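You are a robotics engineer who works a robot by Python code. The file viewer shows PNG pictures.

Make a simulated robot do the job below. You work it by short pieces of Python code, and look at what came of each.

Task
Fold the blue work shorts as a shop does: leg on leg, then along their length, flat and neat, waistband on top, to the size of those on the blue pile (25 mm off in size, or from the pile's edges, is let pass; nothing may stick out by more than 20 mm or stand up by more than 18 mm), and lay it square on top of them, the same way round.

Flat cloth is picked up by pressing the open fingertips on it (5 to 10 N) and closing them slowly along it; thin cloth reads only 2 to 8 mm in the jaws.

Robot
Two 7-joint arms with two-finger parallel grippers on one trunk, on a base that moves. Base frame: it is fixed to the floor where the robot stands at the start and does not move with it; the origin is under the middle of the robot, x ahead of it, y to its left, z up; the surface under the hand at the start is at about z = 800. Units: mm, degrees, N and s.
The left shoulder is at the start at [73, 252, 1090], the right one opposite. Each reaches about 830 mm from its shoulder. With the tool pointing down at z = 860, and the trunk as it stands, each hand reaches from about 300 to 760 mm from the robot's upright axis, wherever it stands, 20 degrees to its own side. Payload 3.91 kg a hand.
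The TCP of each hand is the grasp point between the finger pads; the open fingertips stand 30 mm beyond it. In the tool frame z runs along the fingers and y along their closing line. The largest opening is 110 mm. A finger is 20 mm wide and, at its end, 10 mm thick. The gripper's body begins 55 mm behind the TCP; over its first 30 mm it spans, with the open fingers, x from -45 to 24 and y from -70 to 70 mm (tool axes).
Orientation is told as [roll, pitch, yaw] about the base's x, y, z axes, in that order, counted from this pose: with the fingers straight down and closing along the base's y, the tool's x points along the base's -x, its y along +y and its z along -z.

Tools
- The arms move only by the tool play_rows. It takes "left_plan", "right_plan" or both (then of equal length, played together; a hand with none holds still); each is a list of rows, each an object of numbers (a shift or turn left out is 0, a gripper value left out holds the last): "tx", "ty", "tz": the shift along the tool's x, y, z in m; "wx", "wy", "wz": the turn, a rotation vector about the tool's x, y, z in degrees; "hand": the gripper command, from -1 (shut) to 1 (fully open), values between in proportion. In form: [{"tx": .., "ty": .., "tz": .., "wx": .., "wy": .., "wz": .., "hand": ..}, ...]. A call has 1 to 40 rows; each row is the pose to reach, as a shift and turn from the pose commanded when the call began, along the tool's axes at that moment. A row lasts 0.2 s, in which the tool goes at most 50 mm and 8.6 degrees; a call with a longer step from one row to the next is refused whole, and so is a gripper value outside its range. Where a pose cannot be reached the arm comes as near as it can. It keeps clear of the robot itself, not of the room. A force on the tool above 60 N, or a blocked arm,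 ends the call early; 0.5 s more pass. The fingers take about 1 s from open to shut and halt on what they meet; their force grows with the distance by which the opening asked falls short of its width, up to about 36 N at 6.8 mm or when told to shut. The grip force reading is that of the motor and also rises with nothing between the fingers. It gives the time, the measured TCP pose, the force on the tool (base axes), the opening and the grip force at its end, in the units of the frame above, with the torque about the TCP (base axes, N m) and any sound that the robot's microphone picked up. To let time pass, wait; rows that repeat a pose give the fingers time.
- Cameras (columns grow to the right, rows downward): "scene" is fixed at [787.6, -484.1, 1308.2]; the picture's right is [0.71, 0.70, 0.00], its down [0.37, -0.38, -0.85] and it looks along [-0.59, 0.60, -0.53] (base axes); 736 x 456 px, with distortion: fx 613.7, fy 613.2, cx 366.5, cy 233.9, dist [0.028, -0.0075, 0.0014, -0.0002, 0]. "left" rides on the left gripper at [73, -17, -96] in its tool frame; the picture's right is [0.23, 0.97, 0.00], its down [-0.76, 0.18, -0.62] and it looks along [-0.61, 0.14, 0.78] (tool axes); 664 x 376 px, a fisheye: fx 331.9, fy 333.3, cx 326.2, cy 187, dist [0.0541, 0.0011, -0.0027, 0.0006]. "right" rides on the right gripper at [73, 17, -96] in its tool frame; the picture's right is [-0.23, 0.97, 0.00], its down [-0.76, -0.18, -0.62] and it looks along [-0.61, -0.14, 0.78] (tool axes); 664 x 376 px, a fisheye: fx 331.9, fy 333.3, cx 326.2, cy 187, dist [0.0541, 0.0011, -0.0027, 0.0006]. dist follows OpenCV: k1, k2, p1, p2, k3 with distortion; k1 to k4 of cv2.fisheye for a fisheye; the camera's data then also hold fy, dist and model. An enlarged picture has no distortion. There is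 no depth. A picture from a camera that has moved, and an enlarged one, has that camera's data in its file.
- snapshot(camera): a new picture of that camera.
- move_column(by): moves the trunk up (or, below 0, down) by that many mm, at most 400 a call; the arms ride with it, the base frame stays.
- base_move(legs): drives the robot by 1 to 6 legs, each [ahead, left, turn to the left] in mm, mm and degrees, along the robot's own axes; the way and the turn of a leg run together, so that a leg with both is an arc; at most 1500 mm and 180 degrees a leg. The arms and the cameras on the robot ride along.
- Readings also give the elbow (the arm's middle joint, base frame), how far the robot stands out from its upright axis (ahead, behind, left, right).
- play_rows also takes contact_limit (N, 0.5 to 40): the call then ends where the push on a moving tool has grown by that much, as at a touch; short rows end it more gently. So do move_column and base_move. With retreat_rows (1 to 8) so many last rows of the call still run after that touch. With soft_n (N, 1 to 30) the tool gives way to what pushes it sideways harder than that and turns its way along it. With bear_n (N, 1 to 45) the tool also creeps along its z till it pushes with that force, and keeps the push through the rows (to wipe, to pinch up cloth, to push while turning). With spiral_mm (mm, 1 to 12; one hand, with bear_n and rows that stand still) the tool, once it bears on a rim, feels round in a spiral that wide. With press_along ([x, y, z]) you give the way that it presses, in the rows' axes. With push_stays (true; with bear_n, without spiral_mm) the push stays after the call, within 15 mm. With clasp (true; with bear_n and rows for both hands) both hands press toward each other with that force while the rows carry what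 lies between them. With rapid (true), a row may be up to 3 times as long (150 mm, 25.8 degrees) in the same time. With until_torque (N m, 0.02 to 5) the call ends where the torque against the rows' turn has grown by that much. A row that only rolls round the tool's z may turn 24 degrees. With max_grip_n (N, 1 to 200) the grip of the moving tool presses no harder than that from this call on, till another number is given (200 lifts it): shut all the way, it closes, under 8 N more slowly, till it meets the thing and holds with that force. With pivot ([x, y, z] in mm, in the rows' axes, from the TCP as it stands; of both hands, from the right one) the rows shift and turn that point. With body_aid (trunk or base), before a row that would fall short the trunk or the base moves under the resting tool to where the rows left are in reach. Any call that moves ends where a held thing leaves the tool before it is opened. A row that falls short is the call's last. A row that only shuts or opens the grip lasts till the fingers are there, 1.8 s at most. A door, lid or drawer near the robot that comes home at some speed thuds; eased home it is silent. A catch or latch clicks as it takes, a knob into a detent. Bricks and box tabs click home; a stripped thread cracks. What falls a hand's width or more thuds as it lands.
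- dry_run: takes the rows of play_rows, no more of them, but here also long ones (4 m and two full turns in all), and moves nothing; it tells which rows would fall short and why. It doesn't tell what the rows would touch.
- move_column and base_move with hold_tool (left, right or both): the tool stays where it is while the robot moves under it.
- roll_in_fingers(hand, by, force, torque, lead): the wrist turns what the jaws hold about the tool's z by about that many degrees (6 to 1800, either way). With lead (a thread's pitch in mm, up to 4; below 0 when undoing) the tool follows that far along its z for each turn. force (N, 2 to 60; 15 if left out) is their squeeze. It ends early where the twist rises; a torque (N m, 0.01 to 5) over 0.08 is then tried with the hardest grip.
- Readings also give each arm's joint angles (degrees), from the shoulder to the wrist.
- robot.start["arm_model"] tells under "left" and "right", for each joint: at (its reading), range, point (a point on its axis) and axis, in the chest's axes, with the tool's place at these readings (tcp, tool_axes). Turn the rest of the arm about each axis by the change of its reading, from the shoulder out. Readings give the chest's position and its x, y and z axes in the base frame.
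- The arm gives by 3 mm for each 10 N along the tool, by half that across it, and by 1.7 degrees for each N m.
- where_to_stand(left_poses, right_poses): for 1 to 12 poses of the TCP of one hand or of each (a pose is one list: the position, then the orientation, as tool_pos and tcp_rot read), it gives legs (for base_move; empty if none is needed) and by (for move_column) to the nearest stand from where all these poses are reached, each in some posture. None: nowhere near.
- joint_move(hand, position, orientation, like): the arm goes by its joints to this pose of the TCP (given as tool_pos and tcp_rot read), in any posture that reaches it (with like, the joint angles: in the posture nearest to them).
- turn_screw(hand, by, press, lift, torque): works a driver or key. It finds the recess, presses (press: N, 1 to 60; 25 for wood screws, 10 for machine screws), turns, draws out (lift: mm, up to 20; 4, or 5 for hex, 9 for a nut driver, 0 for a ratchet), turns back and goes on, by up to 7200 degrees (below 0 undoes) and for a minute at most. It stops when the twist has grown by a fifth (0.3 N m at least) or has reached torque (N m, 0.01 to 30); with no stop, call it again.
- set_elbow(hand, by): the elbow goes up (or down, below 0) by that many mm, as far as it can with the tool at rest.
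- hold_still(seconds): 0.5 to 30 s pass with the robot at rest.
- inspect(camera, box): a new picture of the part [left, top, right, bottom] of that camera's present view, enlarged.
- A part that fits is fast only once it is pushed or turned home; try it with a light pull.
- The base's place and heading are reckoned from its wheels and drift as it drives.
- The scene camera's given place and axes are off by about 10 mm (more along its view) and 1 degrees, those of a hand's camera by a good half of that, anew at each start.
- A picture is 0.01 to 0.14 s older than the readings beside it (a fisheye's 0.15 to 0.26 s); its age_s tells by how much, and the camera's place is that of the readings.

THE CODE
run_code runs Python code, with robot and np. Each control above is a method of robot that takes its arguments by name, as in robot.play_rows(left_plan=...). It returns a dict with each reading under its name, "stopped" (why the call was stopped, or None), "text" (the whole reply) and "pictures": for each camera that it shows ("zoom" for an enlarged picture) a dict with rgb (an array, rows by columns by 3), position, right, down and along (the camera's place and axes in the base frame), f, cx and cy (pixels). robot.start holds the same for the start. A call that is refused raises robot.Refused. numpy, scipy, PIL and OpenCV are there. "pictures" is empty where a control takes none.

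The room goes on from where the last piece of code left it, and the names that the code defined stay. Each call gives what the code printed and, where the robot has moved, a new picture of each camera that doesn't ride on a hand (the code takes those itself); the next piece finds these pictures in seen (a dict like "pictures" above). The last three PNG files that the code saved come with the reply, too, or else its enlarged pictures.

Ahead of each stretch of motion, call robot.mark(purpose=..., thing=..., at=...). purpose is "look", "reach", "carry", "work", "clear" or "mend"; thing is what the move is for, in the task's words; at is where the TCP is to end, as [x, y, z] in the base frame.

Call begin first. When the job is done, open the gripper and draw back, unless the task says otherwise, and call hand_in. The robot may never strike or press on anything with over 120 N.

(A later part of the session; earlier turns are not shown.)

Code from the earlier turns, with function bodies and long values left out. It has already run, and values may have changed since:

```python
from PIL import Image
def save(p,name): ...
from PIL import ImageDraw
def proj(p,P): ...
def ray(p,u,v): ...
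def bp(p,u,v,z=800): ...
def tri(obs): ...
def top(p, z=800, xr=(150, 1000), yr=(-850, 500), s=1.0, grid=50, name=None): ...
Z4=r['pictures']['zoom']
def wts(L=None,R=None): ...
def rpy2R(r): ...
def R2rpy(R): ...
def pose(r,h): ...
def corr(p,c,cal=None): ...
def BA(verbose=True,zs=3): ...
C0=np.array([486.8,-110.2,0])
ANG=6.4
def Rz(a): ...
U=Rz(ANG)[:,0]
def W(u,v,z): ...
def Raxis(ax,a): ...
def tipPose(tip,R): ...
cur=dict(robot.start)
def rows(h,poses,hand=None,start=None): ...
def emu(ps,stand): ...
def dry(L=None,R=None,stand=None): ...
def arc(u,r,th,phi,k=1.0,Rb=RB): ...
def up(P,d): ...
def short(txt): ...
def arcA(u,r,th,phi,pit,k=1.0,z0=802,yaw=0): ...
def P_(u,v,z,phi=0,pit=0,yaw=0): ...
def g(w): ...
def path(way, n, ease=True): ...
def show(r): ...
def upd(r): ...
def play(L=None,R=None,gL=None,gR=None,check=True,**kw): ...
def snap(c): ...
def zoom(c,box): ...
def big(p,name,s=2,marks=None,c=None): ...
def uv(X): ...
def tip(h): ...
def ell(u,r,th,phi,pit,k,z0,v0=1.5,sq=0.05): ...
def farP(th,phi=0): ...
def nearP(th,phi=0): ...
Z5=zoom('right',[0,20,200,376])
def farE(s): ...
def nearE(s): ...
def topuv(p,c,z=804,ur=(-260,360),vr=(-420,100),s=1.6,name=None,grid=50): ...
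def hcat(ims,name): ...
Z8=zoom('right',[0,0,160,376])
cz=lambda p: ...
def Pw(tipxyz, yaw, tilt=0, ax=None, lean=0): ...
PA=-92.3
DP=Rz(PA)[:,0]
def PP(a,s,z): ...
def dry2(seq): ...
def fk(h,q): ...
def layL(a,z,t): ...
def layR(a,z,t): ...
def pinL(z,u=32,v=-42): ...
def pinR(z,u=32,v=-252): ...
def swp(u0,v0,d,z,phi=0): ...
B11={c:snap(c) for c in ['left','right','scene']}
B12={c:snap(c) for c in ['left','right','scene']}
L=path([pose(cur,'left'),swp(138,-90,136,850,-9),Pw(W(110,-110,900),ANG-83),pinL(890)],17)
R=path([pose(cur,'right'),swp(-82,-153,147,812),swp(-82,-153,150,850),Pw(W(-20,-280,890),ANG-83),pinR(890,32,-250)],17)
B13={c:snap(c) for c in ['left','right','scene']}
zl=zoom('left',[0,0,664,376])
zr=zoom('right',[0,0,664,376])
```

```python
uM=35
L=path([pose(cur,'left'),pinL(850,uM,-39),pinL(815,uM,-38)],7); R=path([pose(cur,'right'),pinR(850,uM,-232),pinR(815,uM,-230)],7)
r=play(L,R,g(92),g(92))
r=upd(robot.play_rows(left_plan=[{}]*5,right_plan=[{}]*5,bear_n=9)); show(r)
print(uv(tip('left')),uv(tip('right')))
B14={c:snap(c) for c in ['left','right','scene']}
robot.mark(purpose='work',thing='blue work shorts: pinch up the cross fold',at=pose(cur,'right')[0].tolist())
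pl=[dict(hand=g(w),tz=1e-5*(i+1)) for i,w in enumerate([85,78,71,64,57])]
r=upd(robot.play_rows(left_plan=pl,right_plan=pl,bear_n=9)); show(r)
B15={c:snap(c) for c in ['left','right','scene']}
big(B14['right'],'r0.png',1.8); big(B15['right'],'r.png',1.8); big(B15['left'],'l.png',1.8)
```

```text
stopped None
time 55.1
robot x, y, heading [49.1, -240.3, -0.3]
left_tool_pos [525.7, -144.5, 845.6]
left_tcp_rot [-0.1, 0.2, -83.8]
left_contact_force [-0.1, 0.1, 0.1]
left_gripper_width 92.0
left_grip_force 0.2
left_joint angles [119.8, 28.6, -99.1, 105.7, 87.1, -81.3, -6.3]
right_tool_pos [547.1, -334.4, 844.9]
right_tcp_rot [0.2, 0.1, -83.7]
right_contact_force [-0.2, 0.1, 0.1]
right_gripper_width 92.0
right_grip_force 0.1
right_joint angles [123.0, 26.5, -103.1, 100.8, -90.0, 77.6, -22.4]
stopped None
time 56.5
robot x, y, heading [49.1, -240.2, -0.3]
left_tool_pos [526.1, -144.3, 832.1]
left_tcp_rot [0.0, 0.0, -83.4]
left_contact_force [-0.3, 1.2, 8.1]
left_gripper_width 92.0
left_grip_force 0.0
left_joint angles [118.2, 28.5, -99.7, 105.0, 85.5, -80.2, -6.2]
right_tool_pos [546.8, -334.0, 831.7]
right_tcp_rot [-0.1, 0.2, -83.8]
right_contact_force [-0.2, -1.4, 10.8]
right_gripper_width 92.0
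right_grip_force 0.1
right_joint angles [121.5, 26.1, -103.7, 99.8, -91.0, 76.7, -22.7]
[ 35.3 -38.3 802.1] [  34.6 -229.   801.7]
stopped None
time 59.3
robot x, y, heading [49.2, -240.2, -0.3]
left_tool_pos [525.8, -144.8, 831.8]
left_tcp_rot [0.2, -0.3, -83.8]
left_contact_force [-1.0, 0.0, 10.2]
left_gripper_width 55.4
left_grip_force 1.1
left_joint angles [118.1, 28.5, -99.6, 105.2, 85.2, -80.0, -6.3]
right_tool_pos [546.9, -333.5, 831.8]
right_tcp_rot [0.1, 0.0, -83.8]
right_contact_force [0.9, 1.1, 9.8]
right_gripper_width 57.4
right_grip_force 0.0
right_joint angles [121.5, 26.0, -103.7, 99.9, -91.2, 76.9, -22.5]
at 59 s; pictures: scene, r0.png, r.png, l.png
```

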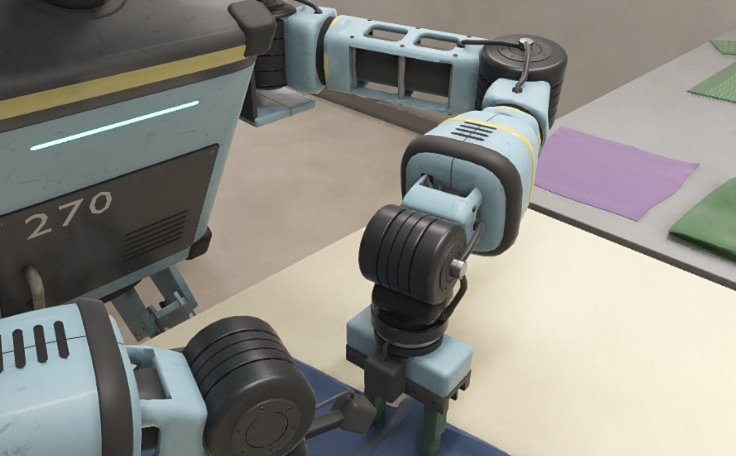

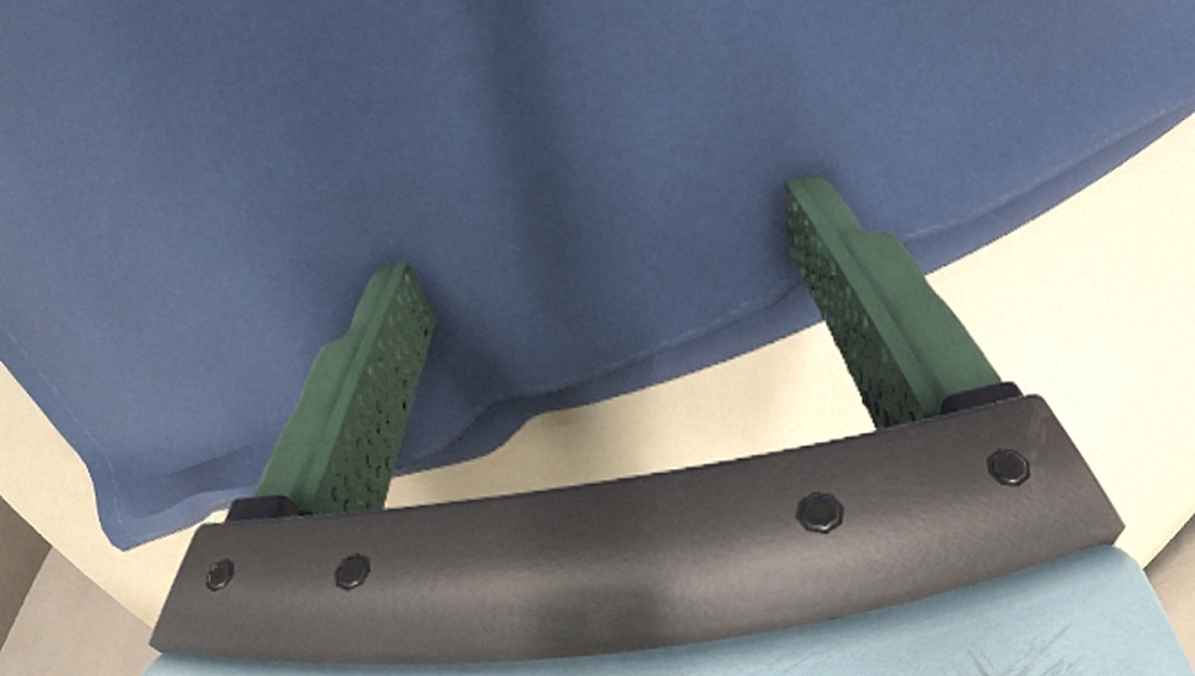

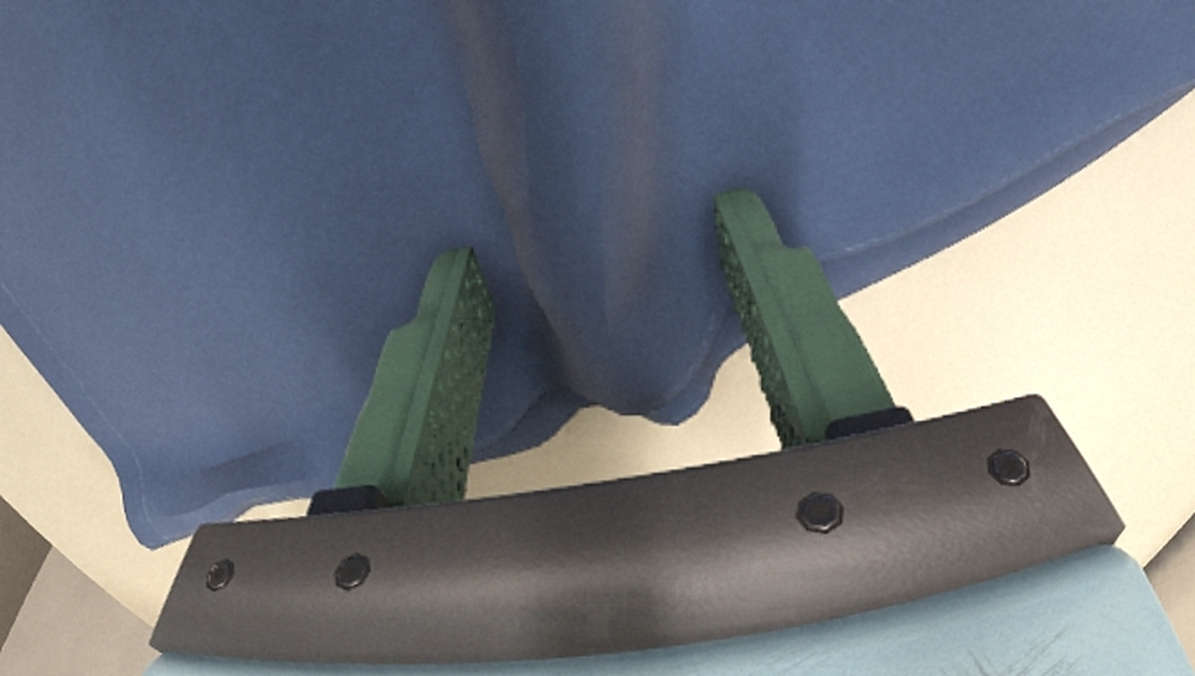

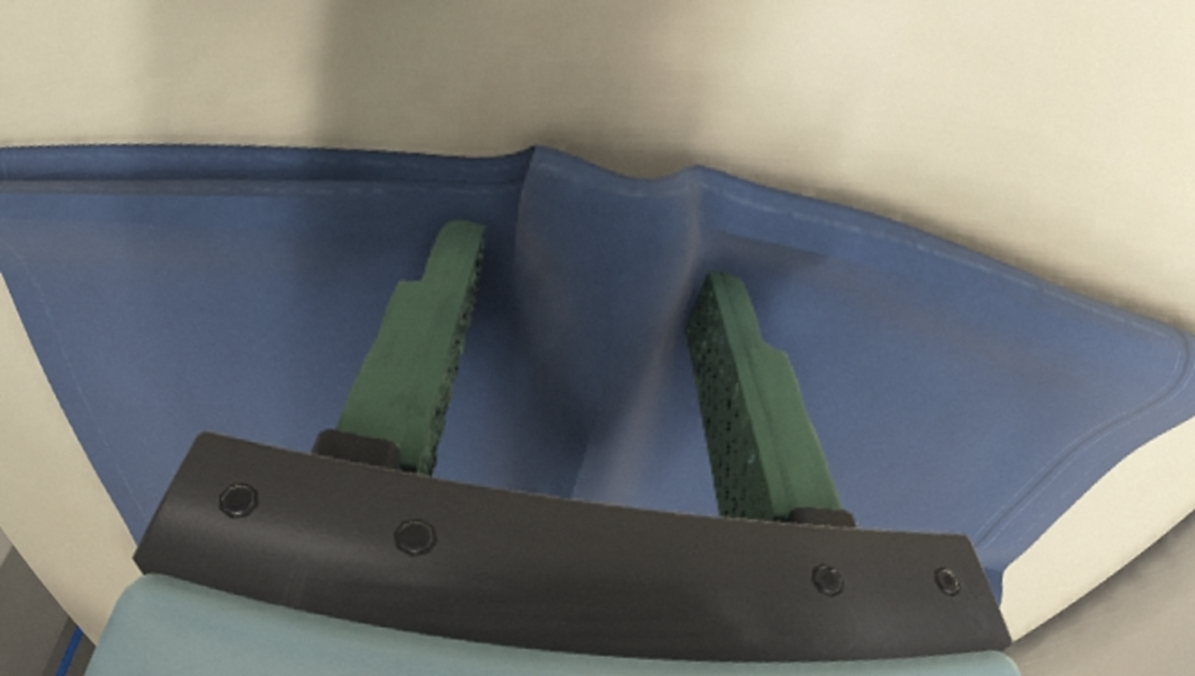

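```python
save(zoom('left',[230,50,440,290]),'z1.png'); save(zoom('scene',[300,370,520,456]),'z2.png'); save(zoom('right',[230,0,450,260]),'z3.png')
```

```text
at 59 s; pictures: z1.png, z2.png, z3.png
```

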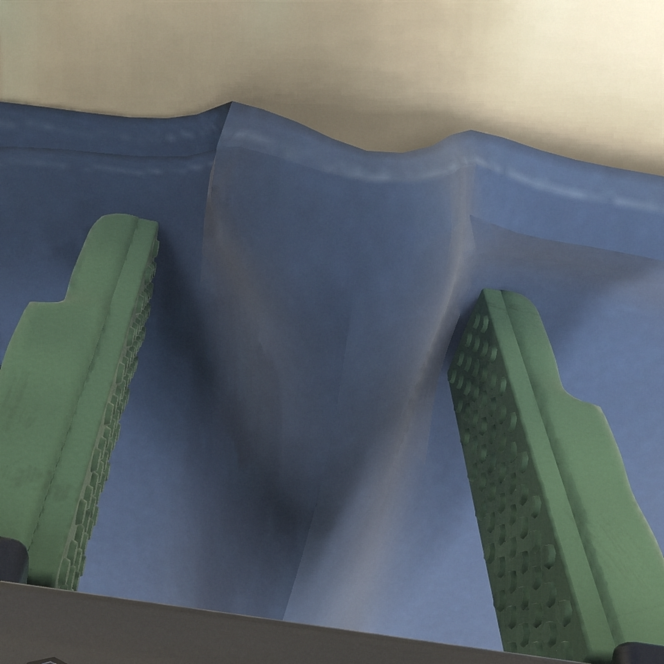

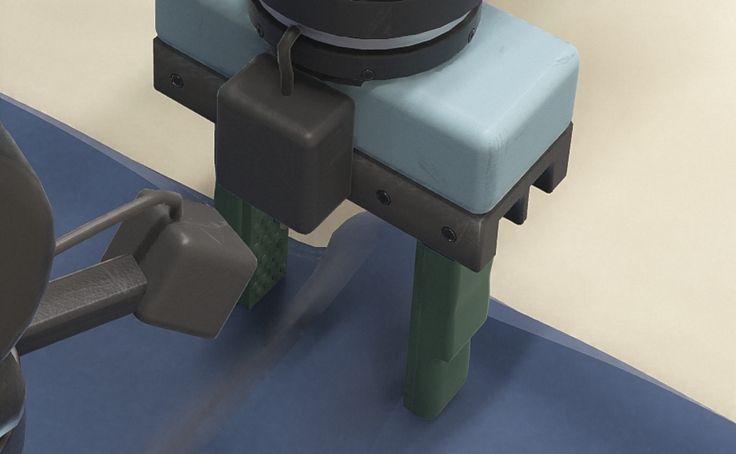

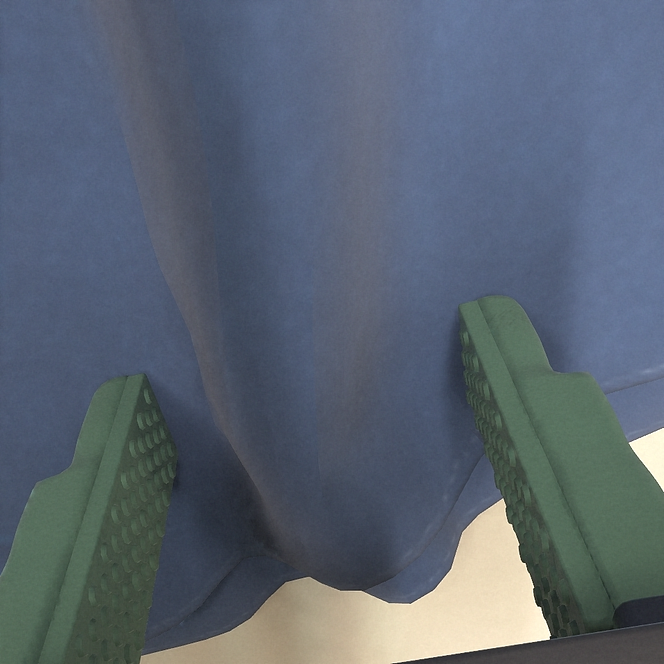

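```python
zl=zoom('left',[230,50,440,290]); zs=zoom('scene',[300,370,520,456])
I=Image.fromarray(zs['rgb'].astype(np.uint8)); D=ImageDraw.Draw(I)
for nm,(a,b),col in [('A',(232,102),'red'),('B',(300,130),'orange'),('C',(385,152),'yellow'),('D',(470,131),'lime')]:
    for z in (805,815,825,835,845):
        X=bp(corr(zl,'left'),a,b,z); u,v=proj(corr(zs,'scene'),X); D.ellipse([u-2,v-2,u+2,v+2],fill=col); D.text((u+3,v-5),nm+str(z-800),fill=col)
    print(nm,[uv(bp(corr(zl,'left'),a,b,z)) for z in (805,835)])
I=I.crop((200,130,520,330)).resize((1280,800),Image.LANCZOS); I.save('z1.png')
save(zoom('right',[200,0,480,10]),'z2.png')
```

```text
A [array([ 14.8,  -6.5, 805. ]), array([ 15. ,   4.8, 835. ])]
B [array([ 25.5,  -8.5, 805. ]), array([ 23.1,   3.3, 835. ])]
C [array([ 38.9,  -9.1, 805. ]), array([ 33.2,   2.9, 835. ])]
D [array([ 50.5,  -3.1, 805. ]), array([ 42. ,   7.4, 835. ])]
at 59 s; pictures: z1.png, z2.png
```

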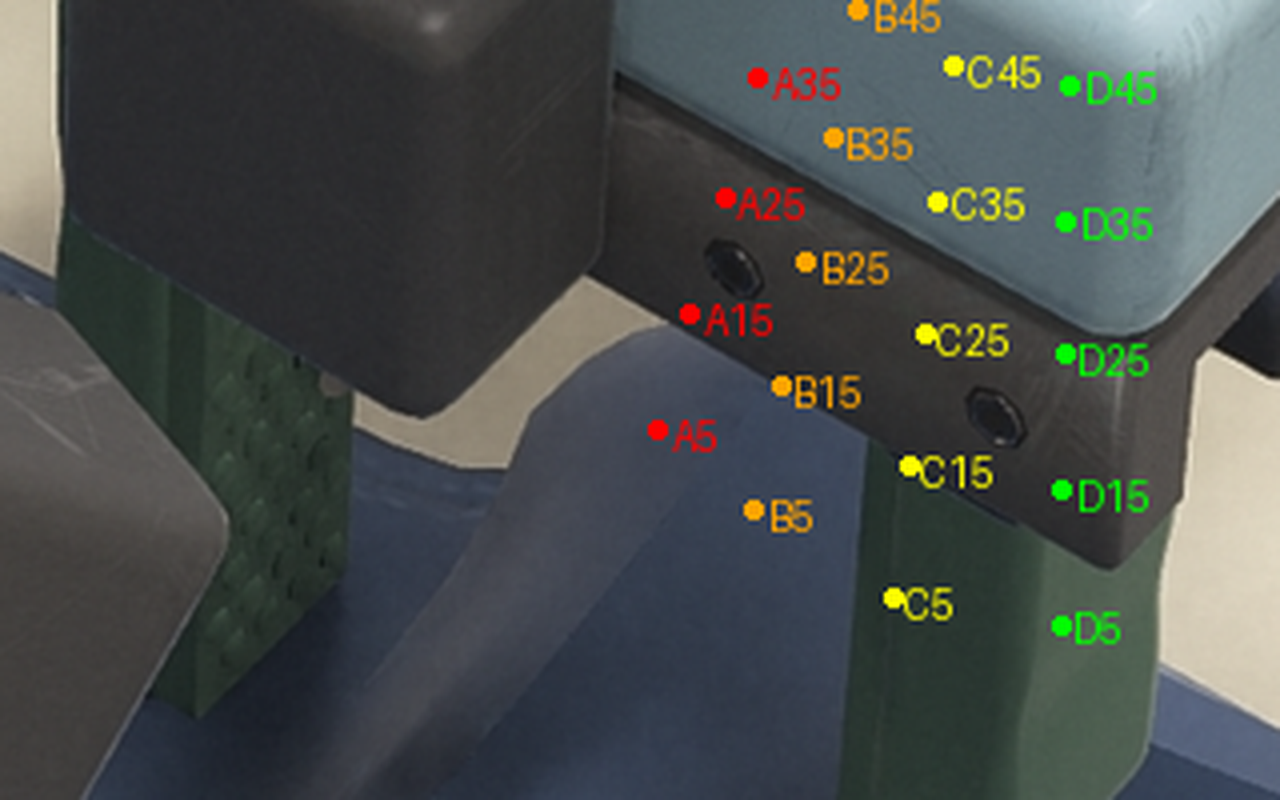

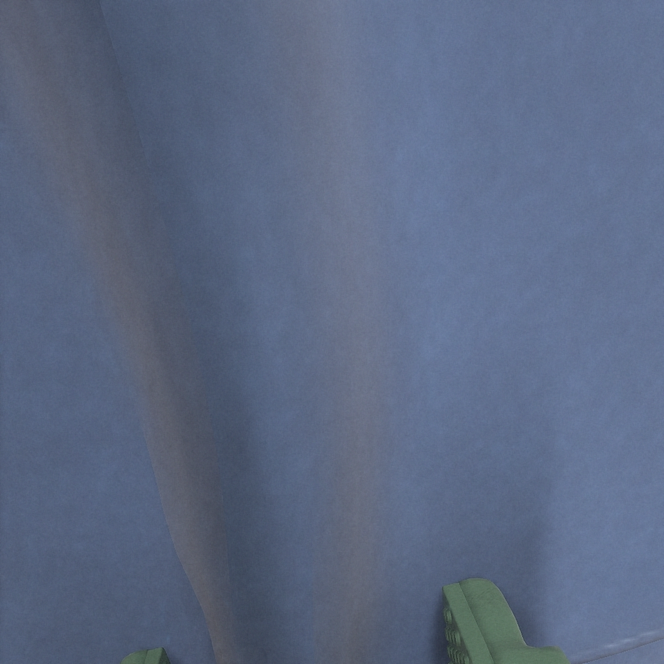

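```python
p,R=pose(cur,'left'); w=cur['left_gripper_width']/2
I=Image.fromarray(zs['rgb'].astype(np.uint8)); D=ImageDraw.Draw(I)
for x in(-10,10):
    for y in (-w,w,w+10):
        u,v=proj(corr(zs,'scene'),p+R@np.array([x,y,30])); D.ellipse([u-2,v-2,u+2,v+2],fill='red'); print(x,y,round(float(u)),round(float(v)))
for vv in (0,-20,-40,-80,-120):
    for z,col in ((805,'white'),(820,'orange'),(835,'yellow')):
        u,v=proj(corr(zs,'scene'),W(35,vv,z)); D.ellipse([u-1.5,v-1.5,u+1.5,v+1.5],fill=col)
I.resize((1472,908),Image.LANCZOS).save('z1.png')
J=Image.fromarray(zl['rgb'].astype(np.uint8)); D=ImageDraw.Draw(J)
for z,uu,col in ((805,15,'white'),(805,55,'white'),(832,35,'yellow'),(820,20,'orange'),(820,50,'orange')):
    q=proj(corr(zl,'left'),np.array([W(uu,vv,z) for vv in np.arange(-5,-200,-15)]))
    for u,v in q: D.ellipse([u-2,v-2,u+2,v+2],fill=col)
J.resize((1000,1000),Image.LANCZOS).save('z2.png')
```

```text
-10 -27.7 265 316
-10 27.7 415 410
-10 37.7 443 428
10 -27.7 304 277
10 27.7 452 367
10 37.7 481 384
at 59 s; pictures: z1.png, z2.png
```

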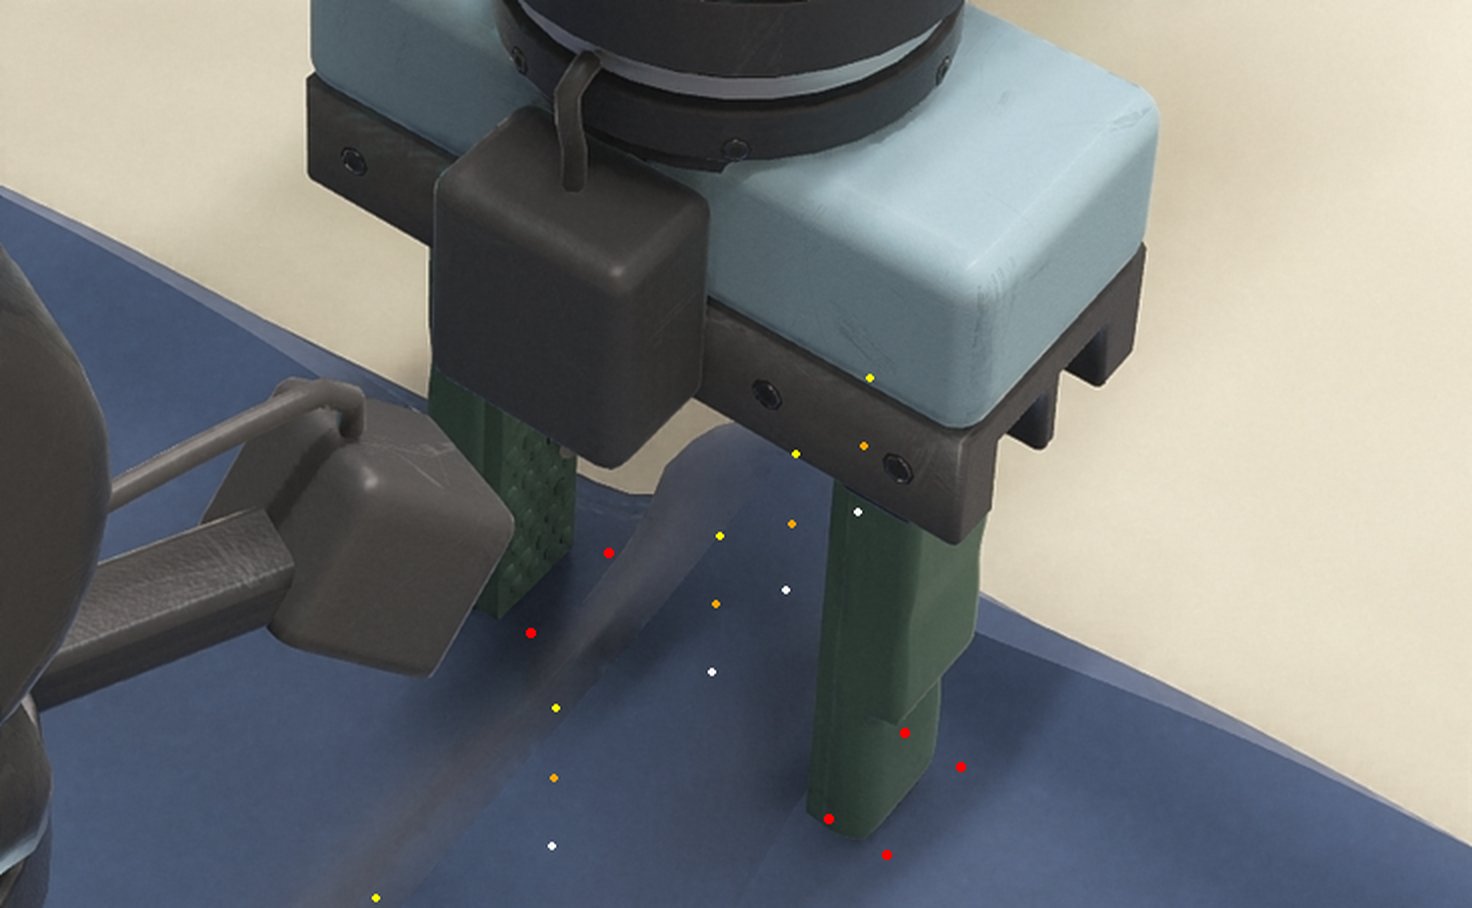

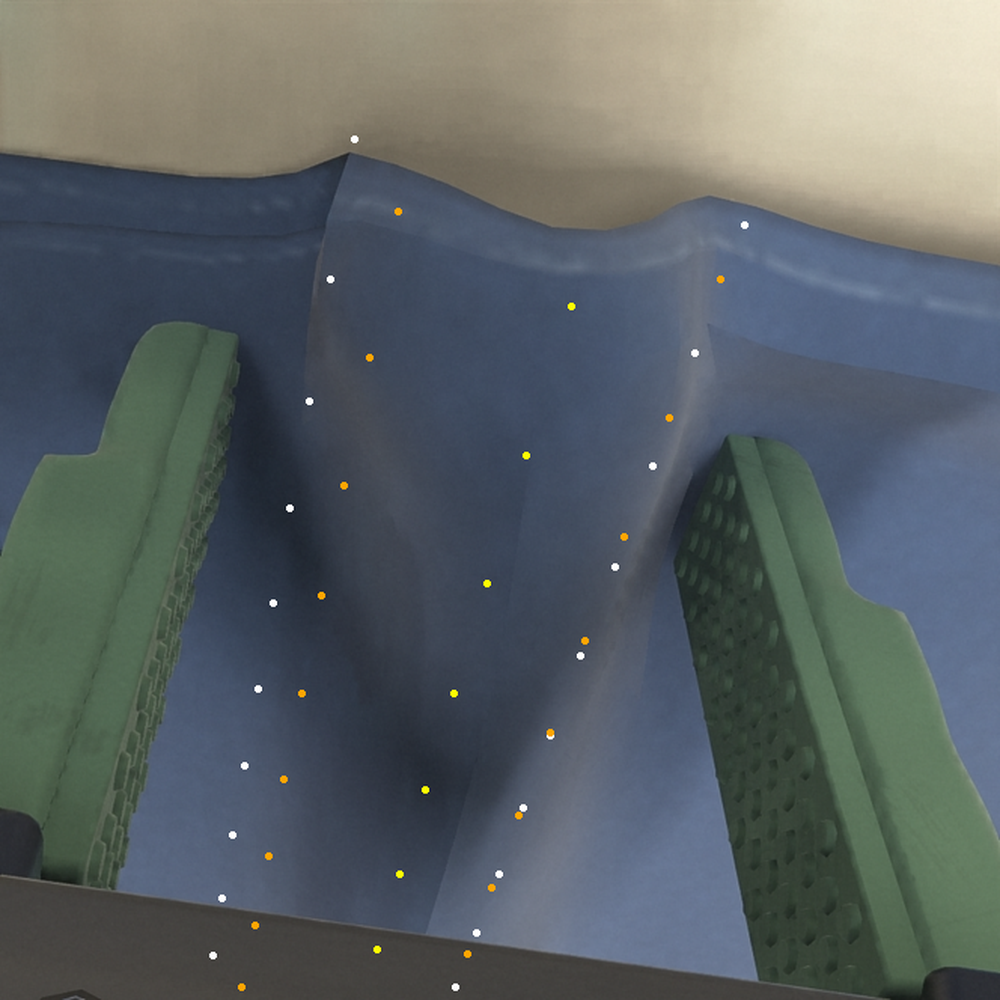

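```python
pl=[dict(hand=g(w),tz=1e-5*(i+1)) for i,w in enumerate([49,42,35,28,21,14,7,0,0])]
r=upd(robot.play_rows(left_plan=pl,right_plan=pl,bear_n=8)); show(r)
print(uv(tip('left')),uv(tip('right')))
B16={c:snap(c) for c in ['left','right','scene']}
big(B16['right'],'r.png',1.8); big(B16['left'],'l.png',1.8); save(zoom('scene',[260,340,560,456]),'z2.png')
```

```text
stopped None
time 67.5
robot x, y, heading [49.1, -240.3, -0.3]
left_tool_pos [526.8, -144.9, 831.9]
left_tcp_rot [0.2, -0.2, -83.7]
left_contact_force [1.1, -0.7, 8.0]
left_gripper_width 8.5
left_grip_force 15.6
left_joint angles [118.1, 28.5, -99.4, 105.2, 85.1, -80.2, -6.3]
right_tool_pos [547.6, -333.7, 833.6]
right_tcp_rot [0.2, 0.3, -83.7]
right_contact_force [0.8, 0.6, 8.1]
right_gripper_width 8.5
right_grip_force 32.9
right_joint angles [121.6, 26.2, -103.3, 100.0, -91.2, 76.8, -22.6]
[ 36.  -39.  801.9] [  35.6 -228.7  803.6]
at 68 s; pictures: scene, r.png, l.png, z2.png
```

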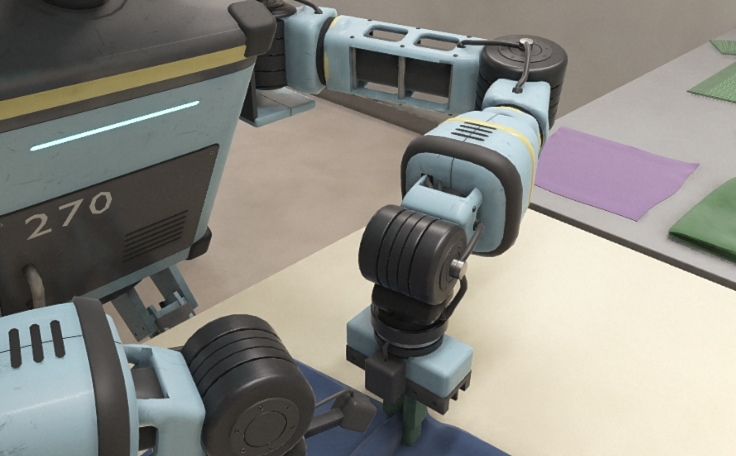

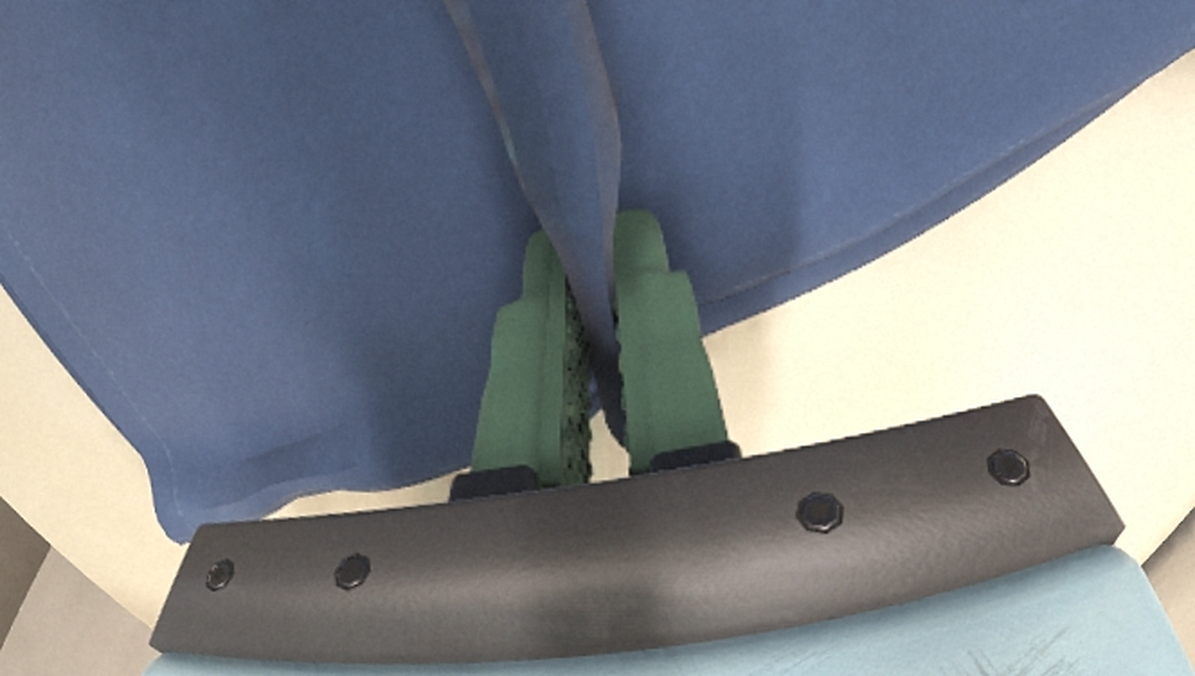

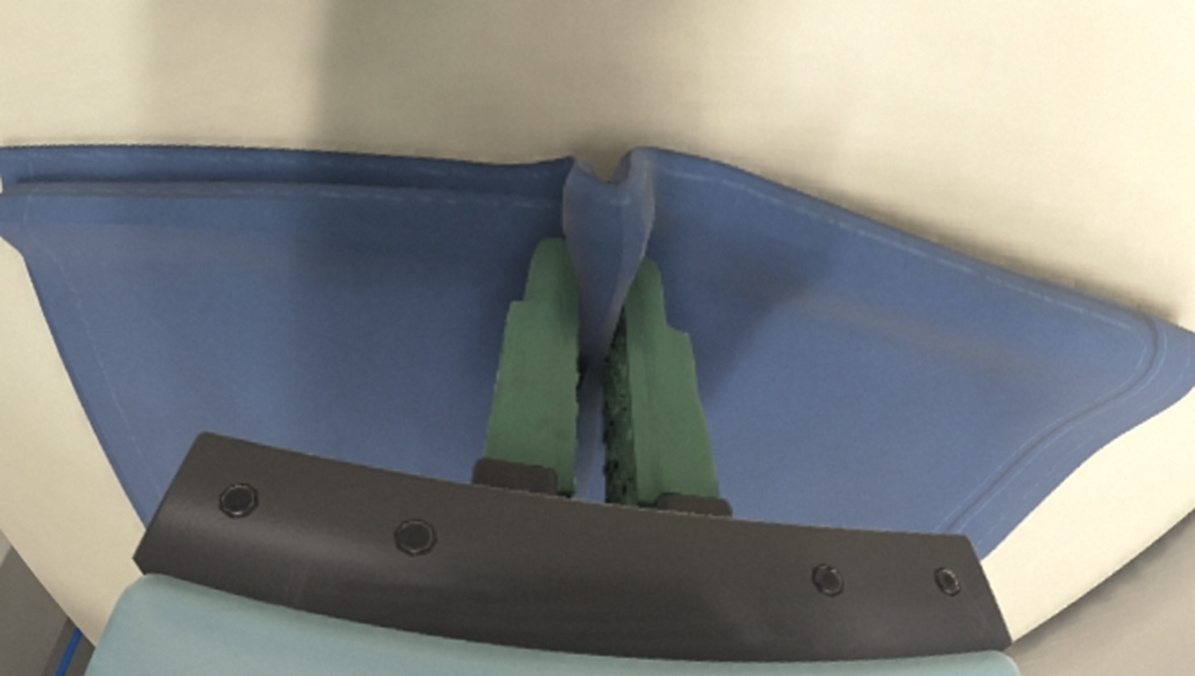

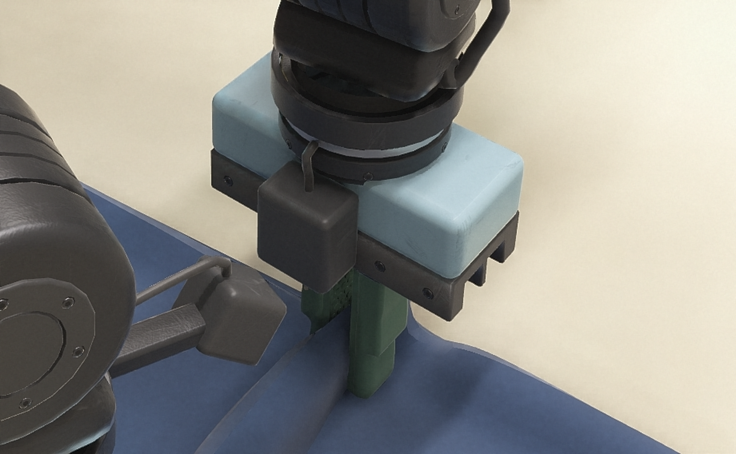

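```python
robot.mark(purpose='work',thing='blue work shorts: fold along their length by lifting the cross fold',at=pinR(1095,35,-229)[0].tolist())
L=path([pose(cur,'left'),pinL(1095,35.5,-39.5)],15); R=path([pose(cur,'right'),pinR(1095,35.5,-228.5)],15)
r=play(L,R,-1,-1)
B17={c:snap(c) for c in ['left','right','scene']}
big(B17['right'],'r.png',1.8); big(B17['left'],'l.png',1.8); big(B17['scene'],'s.png',1.8)
```

```text
stopped None
time 71.0
robot x, y, heading [49.2, -240.2, -0.3]
left_tool_pos [528.0, -145.3, 1119.6]
left_tcp_rot [-0.4, 0.0, -83.4]
left_contact_force [-0.3, -0.2, -1.6]
left_gripper_width 8.1
left_grip_force 14.7
left_joint angles [145.8, 25.4, -86.4, 92.8, 114.7, -102.9, -12.2]
right_tool_pos [548.4, -332.9, 1120.2]
right_tcp_rot [-0.4, -0.2, -83.5]
right_contact_force [-0.1, 0.0, -1.6]
right_gripper_width 8.3
right_grip_force 32.0
right_joint angles [145.5, 23.1, -87.4, 87.4, -66.6, 103.4, -29.0]
at 72 s; pictures: scene, r.png, l.png, s.png
```

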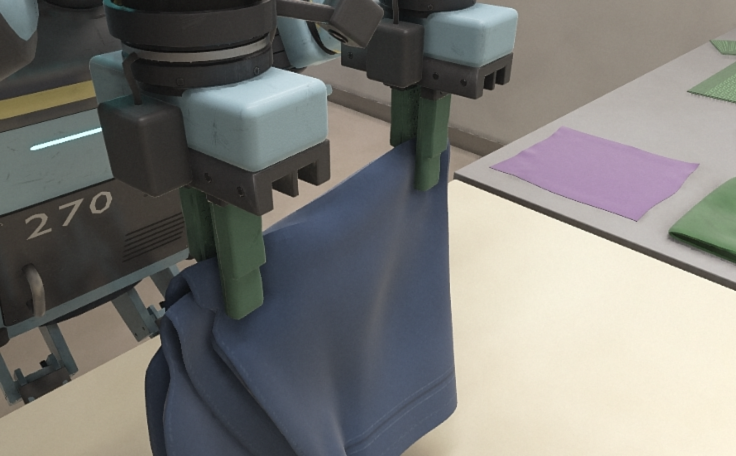

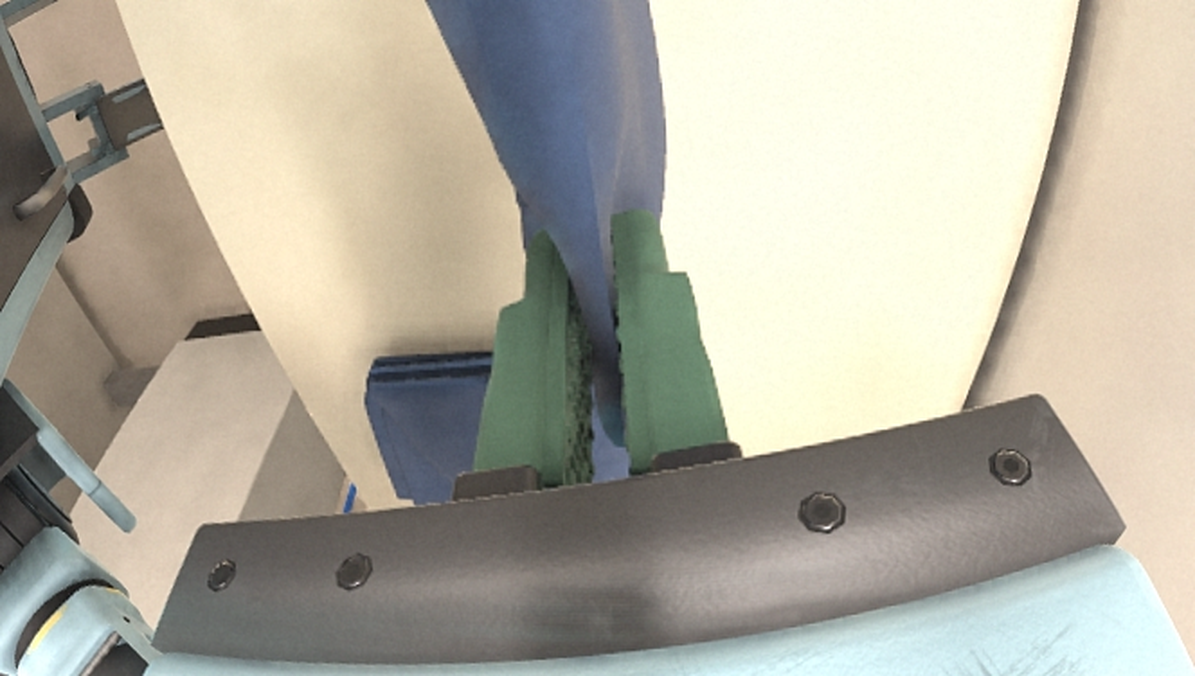

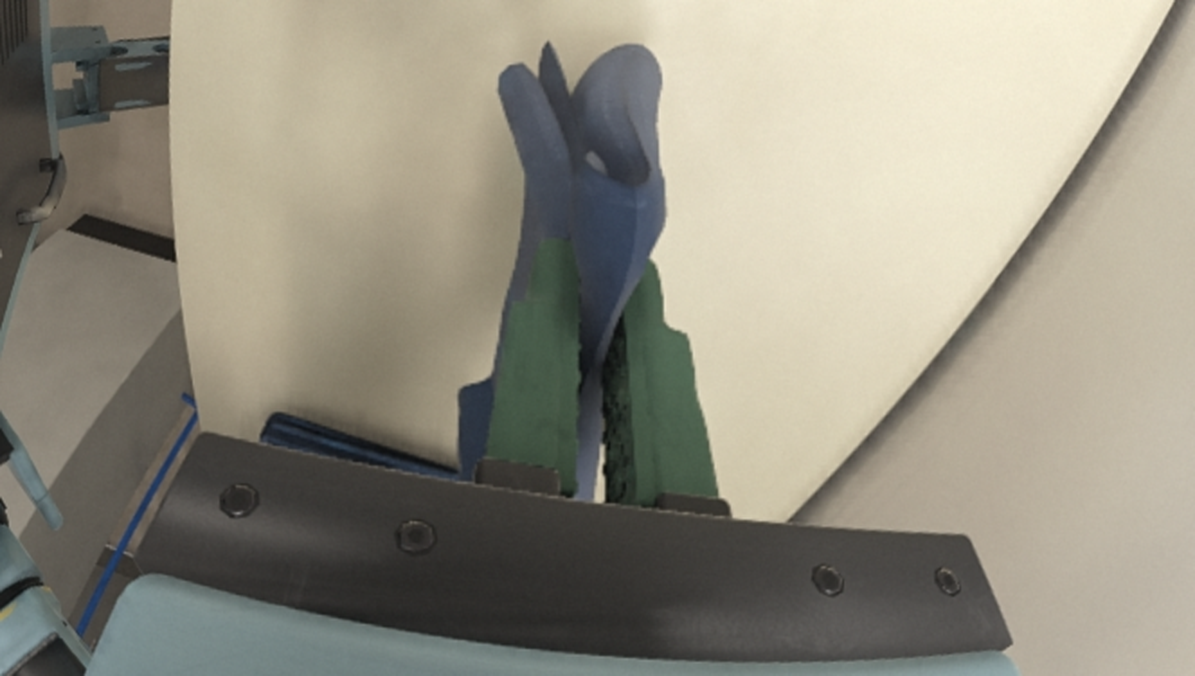

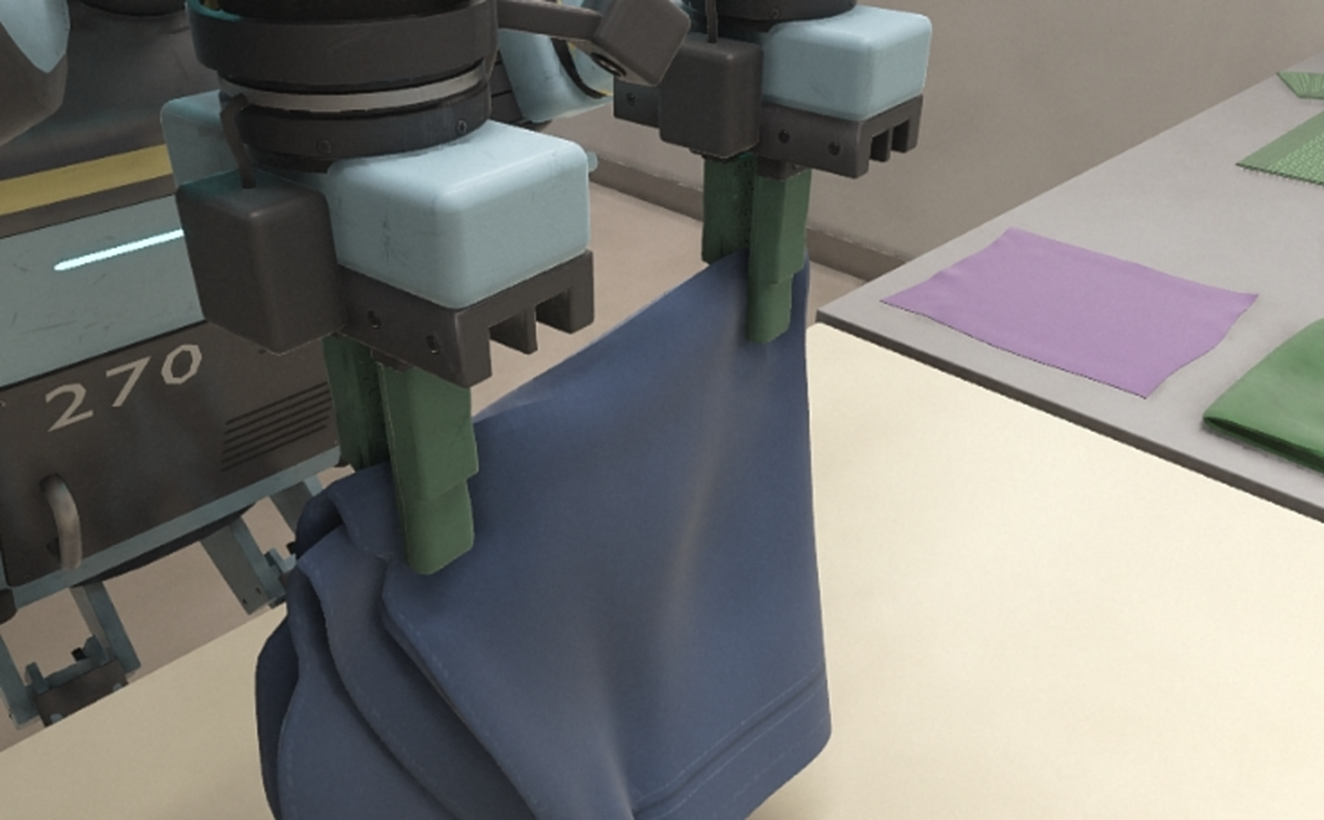

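```python
zs=zoom('scene',[100,150,520,456]); save(zs,'z1.png')
zr=zoom('right',[180,170,400,300]); save(zr,'z2.png')
zl=zoom('left',[230,0,400,290]); save(zl,'z3.png')
sc=corr(B17['scene'],'scene')
def onplane(p,a,b,u0):
    w=ray(p,a,b); o=p['position']; t=(u0-(o-C0)@U)/(w@U); return o+t*w
for nm,(a,b) in {'waist centre':(828,738),'apexL':(745,252),'tipL':(770,340),'tipR':(430,570),'apexR':(385,465),'band':(822,668)}.items():
    print(nm,[uv(onplane(sc,a/1.8,b/1.8,u0)) for u0 in (35,50)])
print(wts(L=[list(layL(160,975,60)[0])+list(R2rpy(layL(160,975,60)[1])),list(layL(285,1085,52)[0])+list(R2rpy(layL(285,1085,52)[1]))]))
```

```text
waist centre [array([ 35. ,  74.9, 739.1]), array([ 50. ,  44. , 776.6])]
apexL [array([  35. ,  -51.2, 1130. ]), array([  50. ,  -73.8, 1141.8])]
tipL [array([  35. ,  -28.2, 1080.6]), array([  50. ,  -52.3, 1095.6])]
tipR [array([  35. , -224.7, 1078.9]), array([  50. , -235.9, 1094. ])]
apexR [array([  35. , -235.3, 1125.5]), array([  50. , -245.8, 1137.6])]
band [array([ 35. ,  55.4, 817.9]), array([ 50. ,  25.8, 850.2])]
legs: [[150.0, -300.0, 0.0]] by: 100.0
at 75 s; pictures: scene, z1.png, z2.png, z3.png
```

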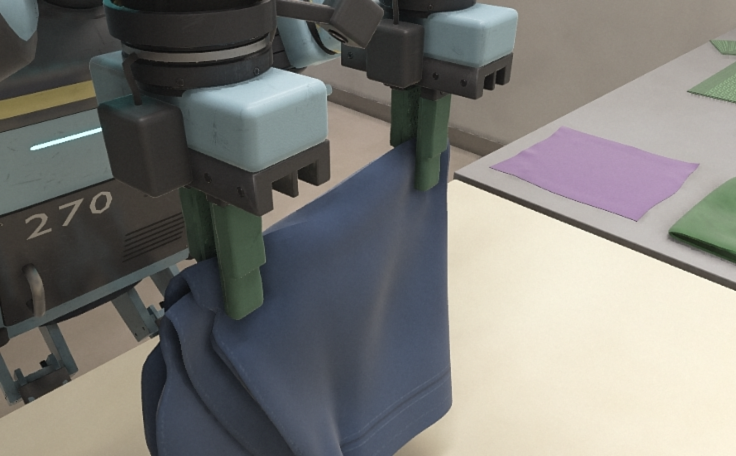

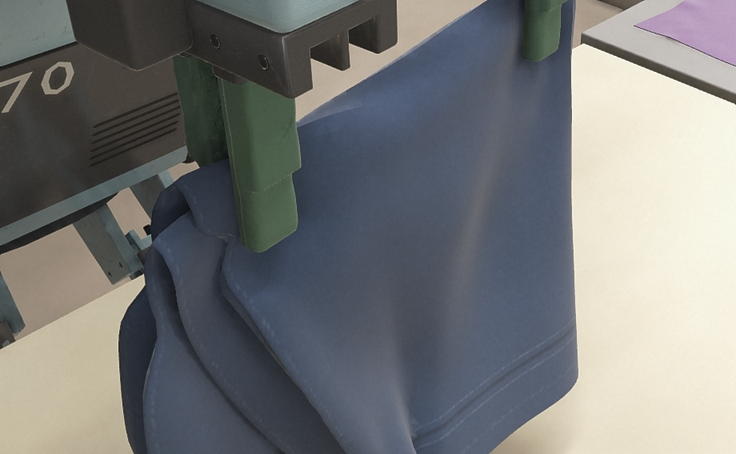

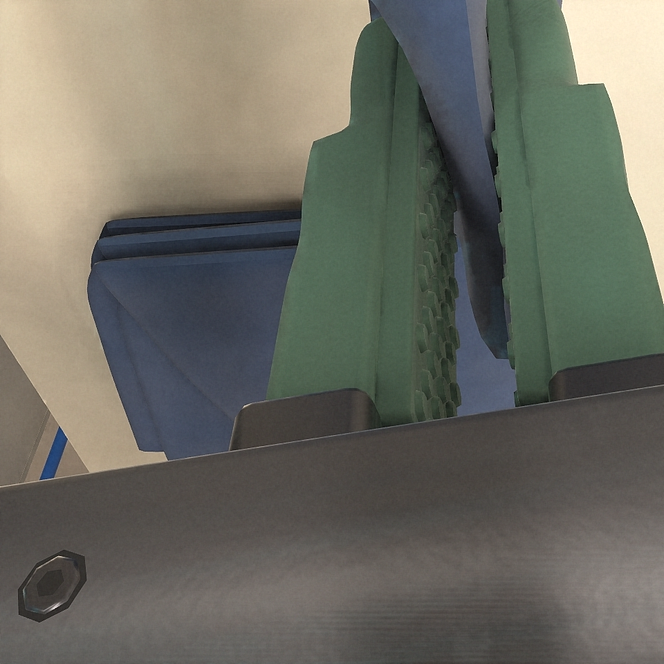

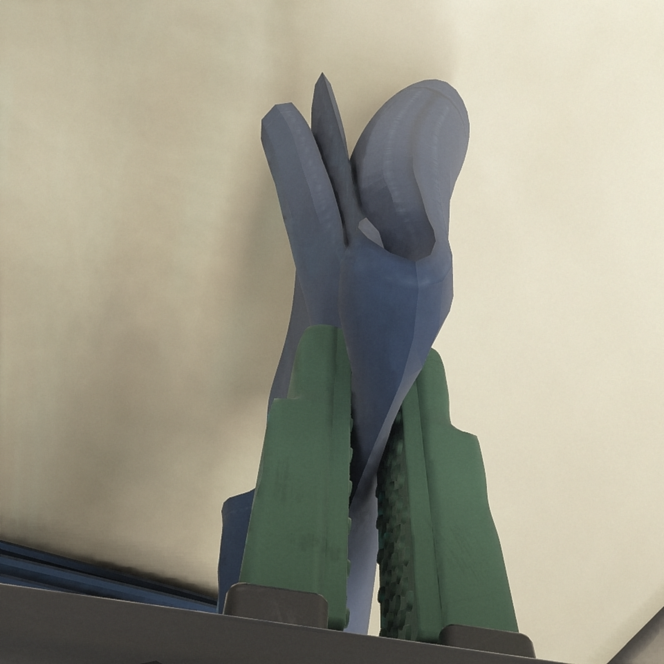

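```python
print({k:cur[k] for k in ['time','robot x, y, heading','left_tool_pos','right_tool_pos','left_gripper_width','right_gripper_width']})
ZR=zoom('right',[180,170,400,300])
for k,o in {'junction':[(Z8,192,186),(ZR,92,264),(Z4,225,197)],'botfold':[(Z8,248,168),(ZR,104,222),(Z4,262,182)],'hem2':[(ZR,139,451),(Z4,15,201),(Z5,99,210)]}.items():
    X,e=tri([(cz(p),a,b) for p,a,b in o]); print(k,np.round(X),e)
top(cz(ZR),z=842,xr=(230,650),yr=(-920,-520),s=1.7,name='t1.png')
sL,sR=-32,-221
def layL(a,z,t): return Pw(PP(a,sL,z),PA-90,t,DP)
def layR(a,z,t): return Pw(PP(a,sR,z),PA-90,t,DP)
b0=tuple(cur['robot x, y, heading'])
lay=[(290,1095,45),(230,1040,52),(165,980,57),(100,920,61),(48,872,63),(20,890,63),(-10,915,60)]
pre=[(b0,pose(cur,'left'),pose(cur,'right'))]
for S4 in [(100,-260,-45),(100,-280,-40),(110,-260,-42),(120,-240,-45),(120,-280,-38),(100,-300,-36),(120,-200,-52),(130,-260,-40)]:
    print(S4,short(dry2(pre+[(S4,layL(*q),layR(*q)) for q in lay])))
```

```text
{'time': 71.0, 'robot x, y, heading': [49.2, -240.2, -0.3], 'left_tool_pos': [528.0, -145.3, 1119.6], 'right_tool_pos': [548.4, -332.9, 1120.2], 'left_gripper_width': 8.1, 'right_gripper_width': 8.3}
junction [ 315. -594.  844.] [1.1, 3.3, 3.4]
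botfold [ 314. -591.  812.] [0.7, 3.3, 3.8]
hem2 [ 279. -777.  835.] [6.7, 2.6, 4.1]
(100, -260, -45) {'l': ('2', "e robot's body"), 'r': ('8', "e robot's body")}
(100, -280, -40) {'l': ('2', "e robot's body"), 'r': ('8', "e robot's body")}
(110, -260, -42) {'l': ('2', "e robot's body")}
(120, -240, -45) {'l': ('2', "e robot's body")}
(120, -280, -38) {'l': ('2, 3', "e robot's body")}
(100, -300, -36) {'l': ('2', "e robot's body"), 'r': ('8', "e robot's body")}
(120, -200, -52) {'l': ('2', "e robot's body")}
(130, -260, -40) {'l': ('2, 3', "e robot's body")}
at 75 s; pictures: scene, t1.png
```

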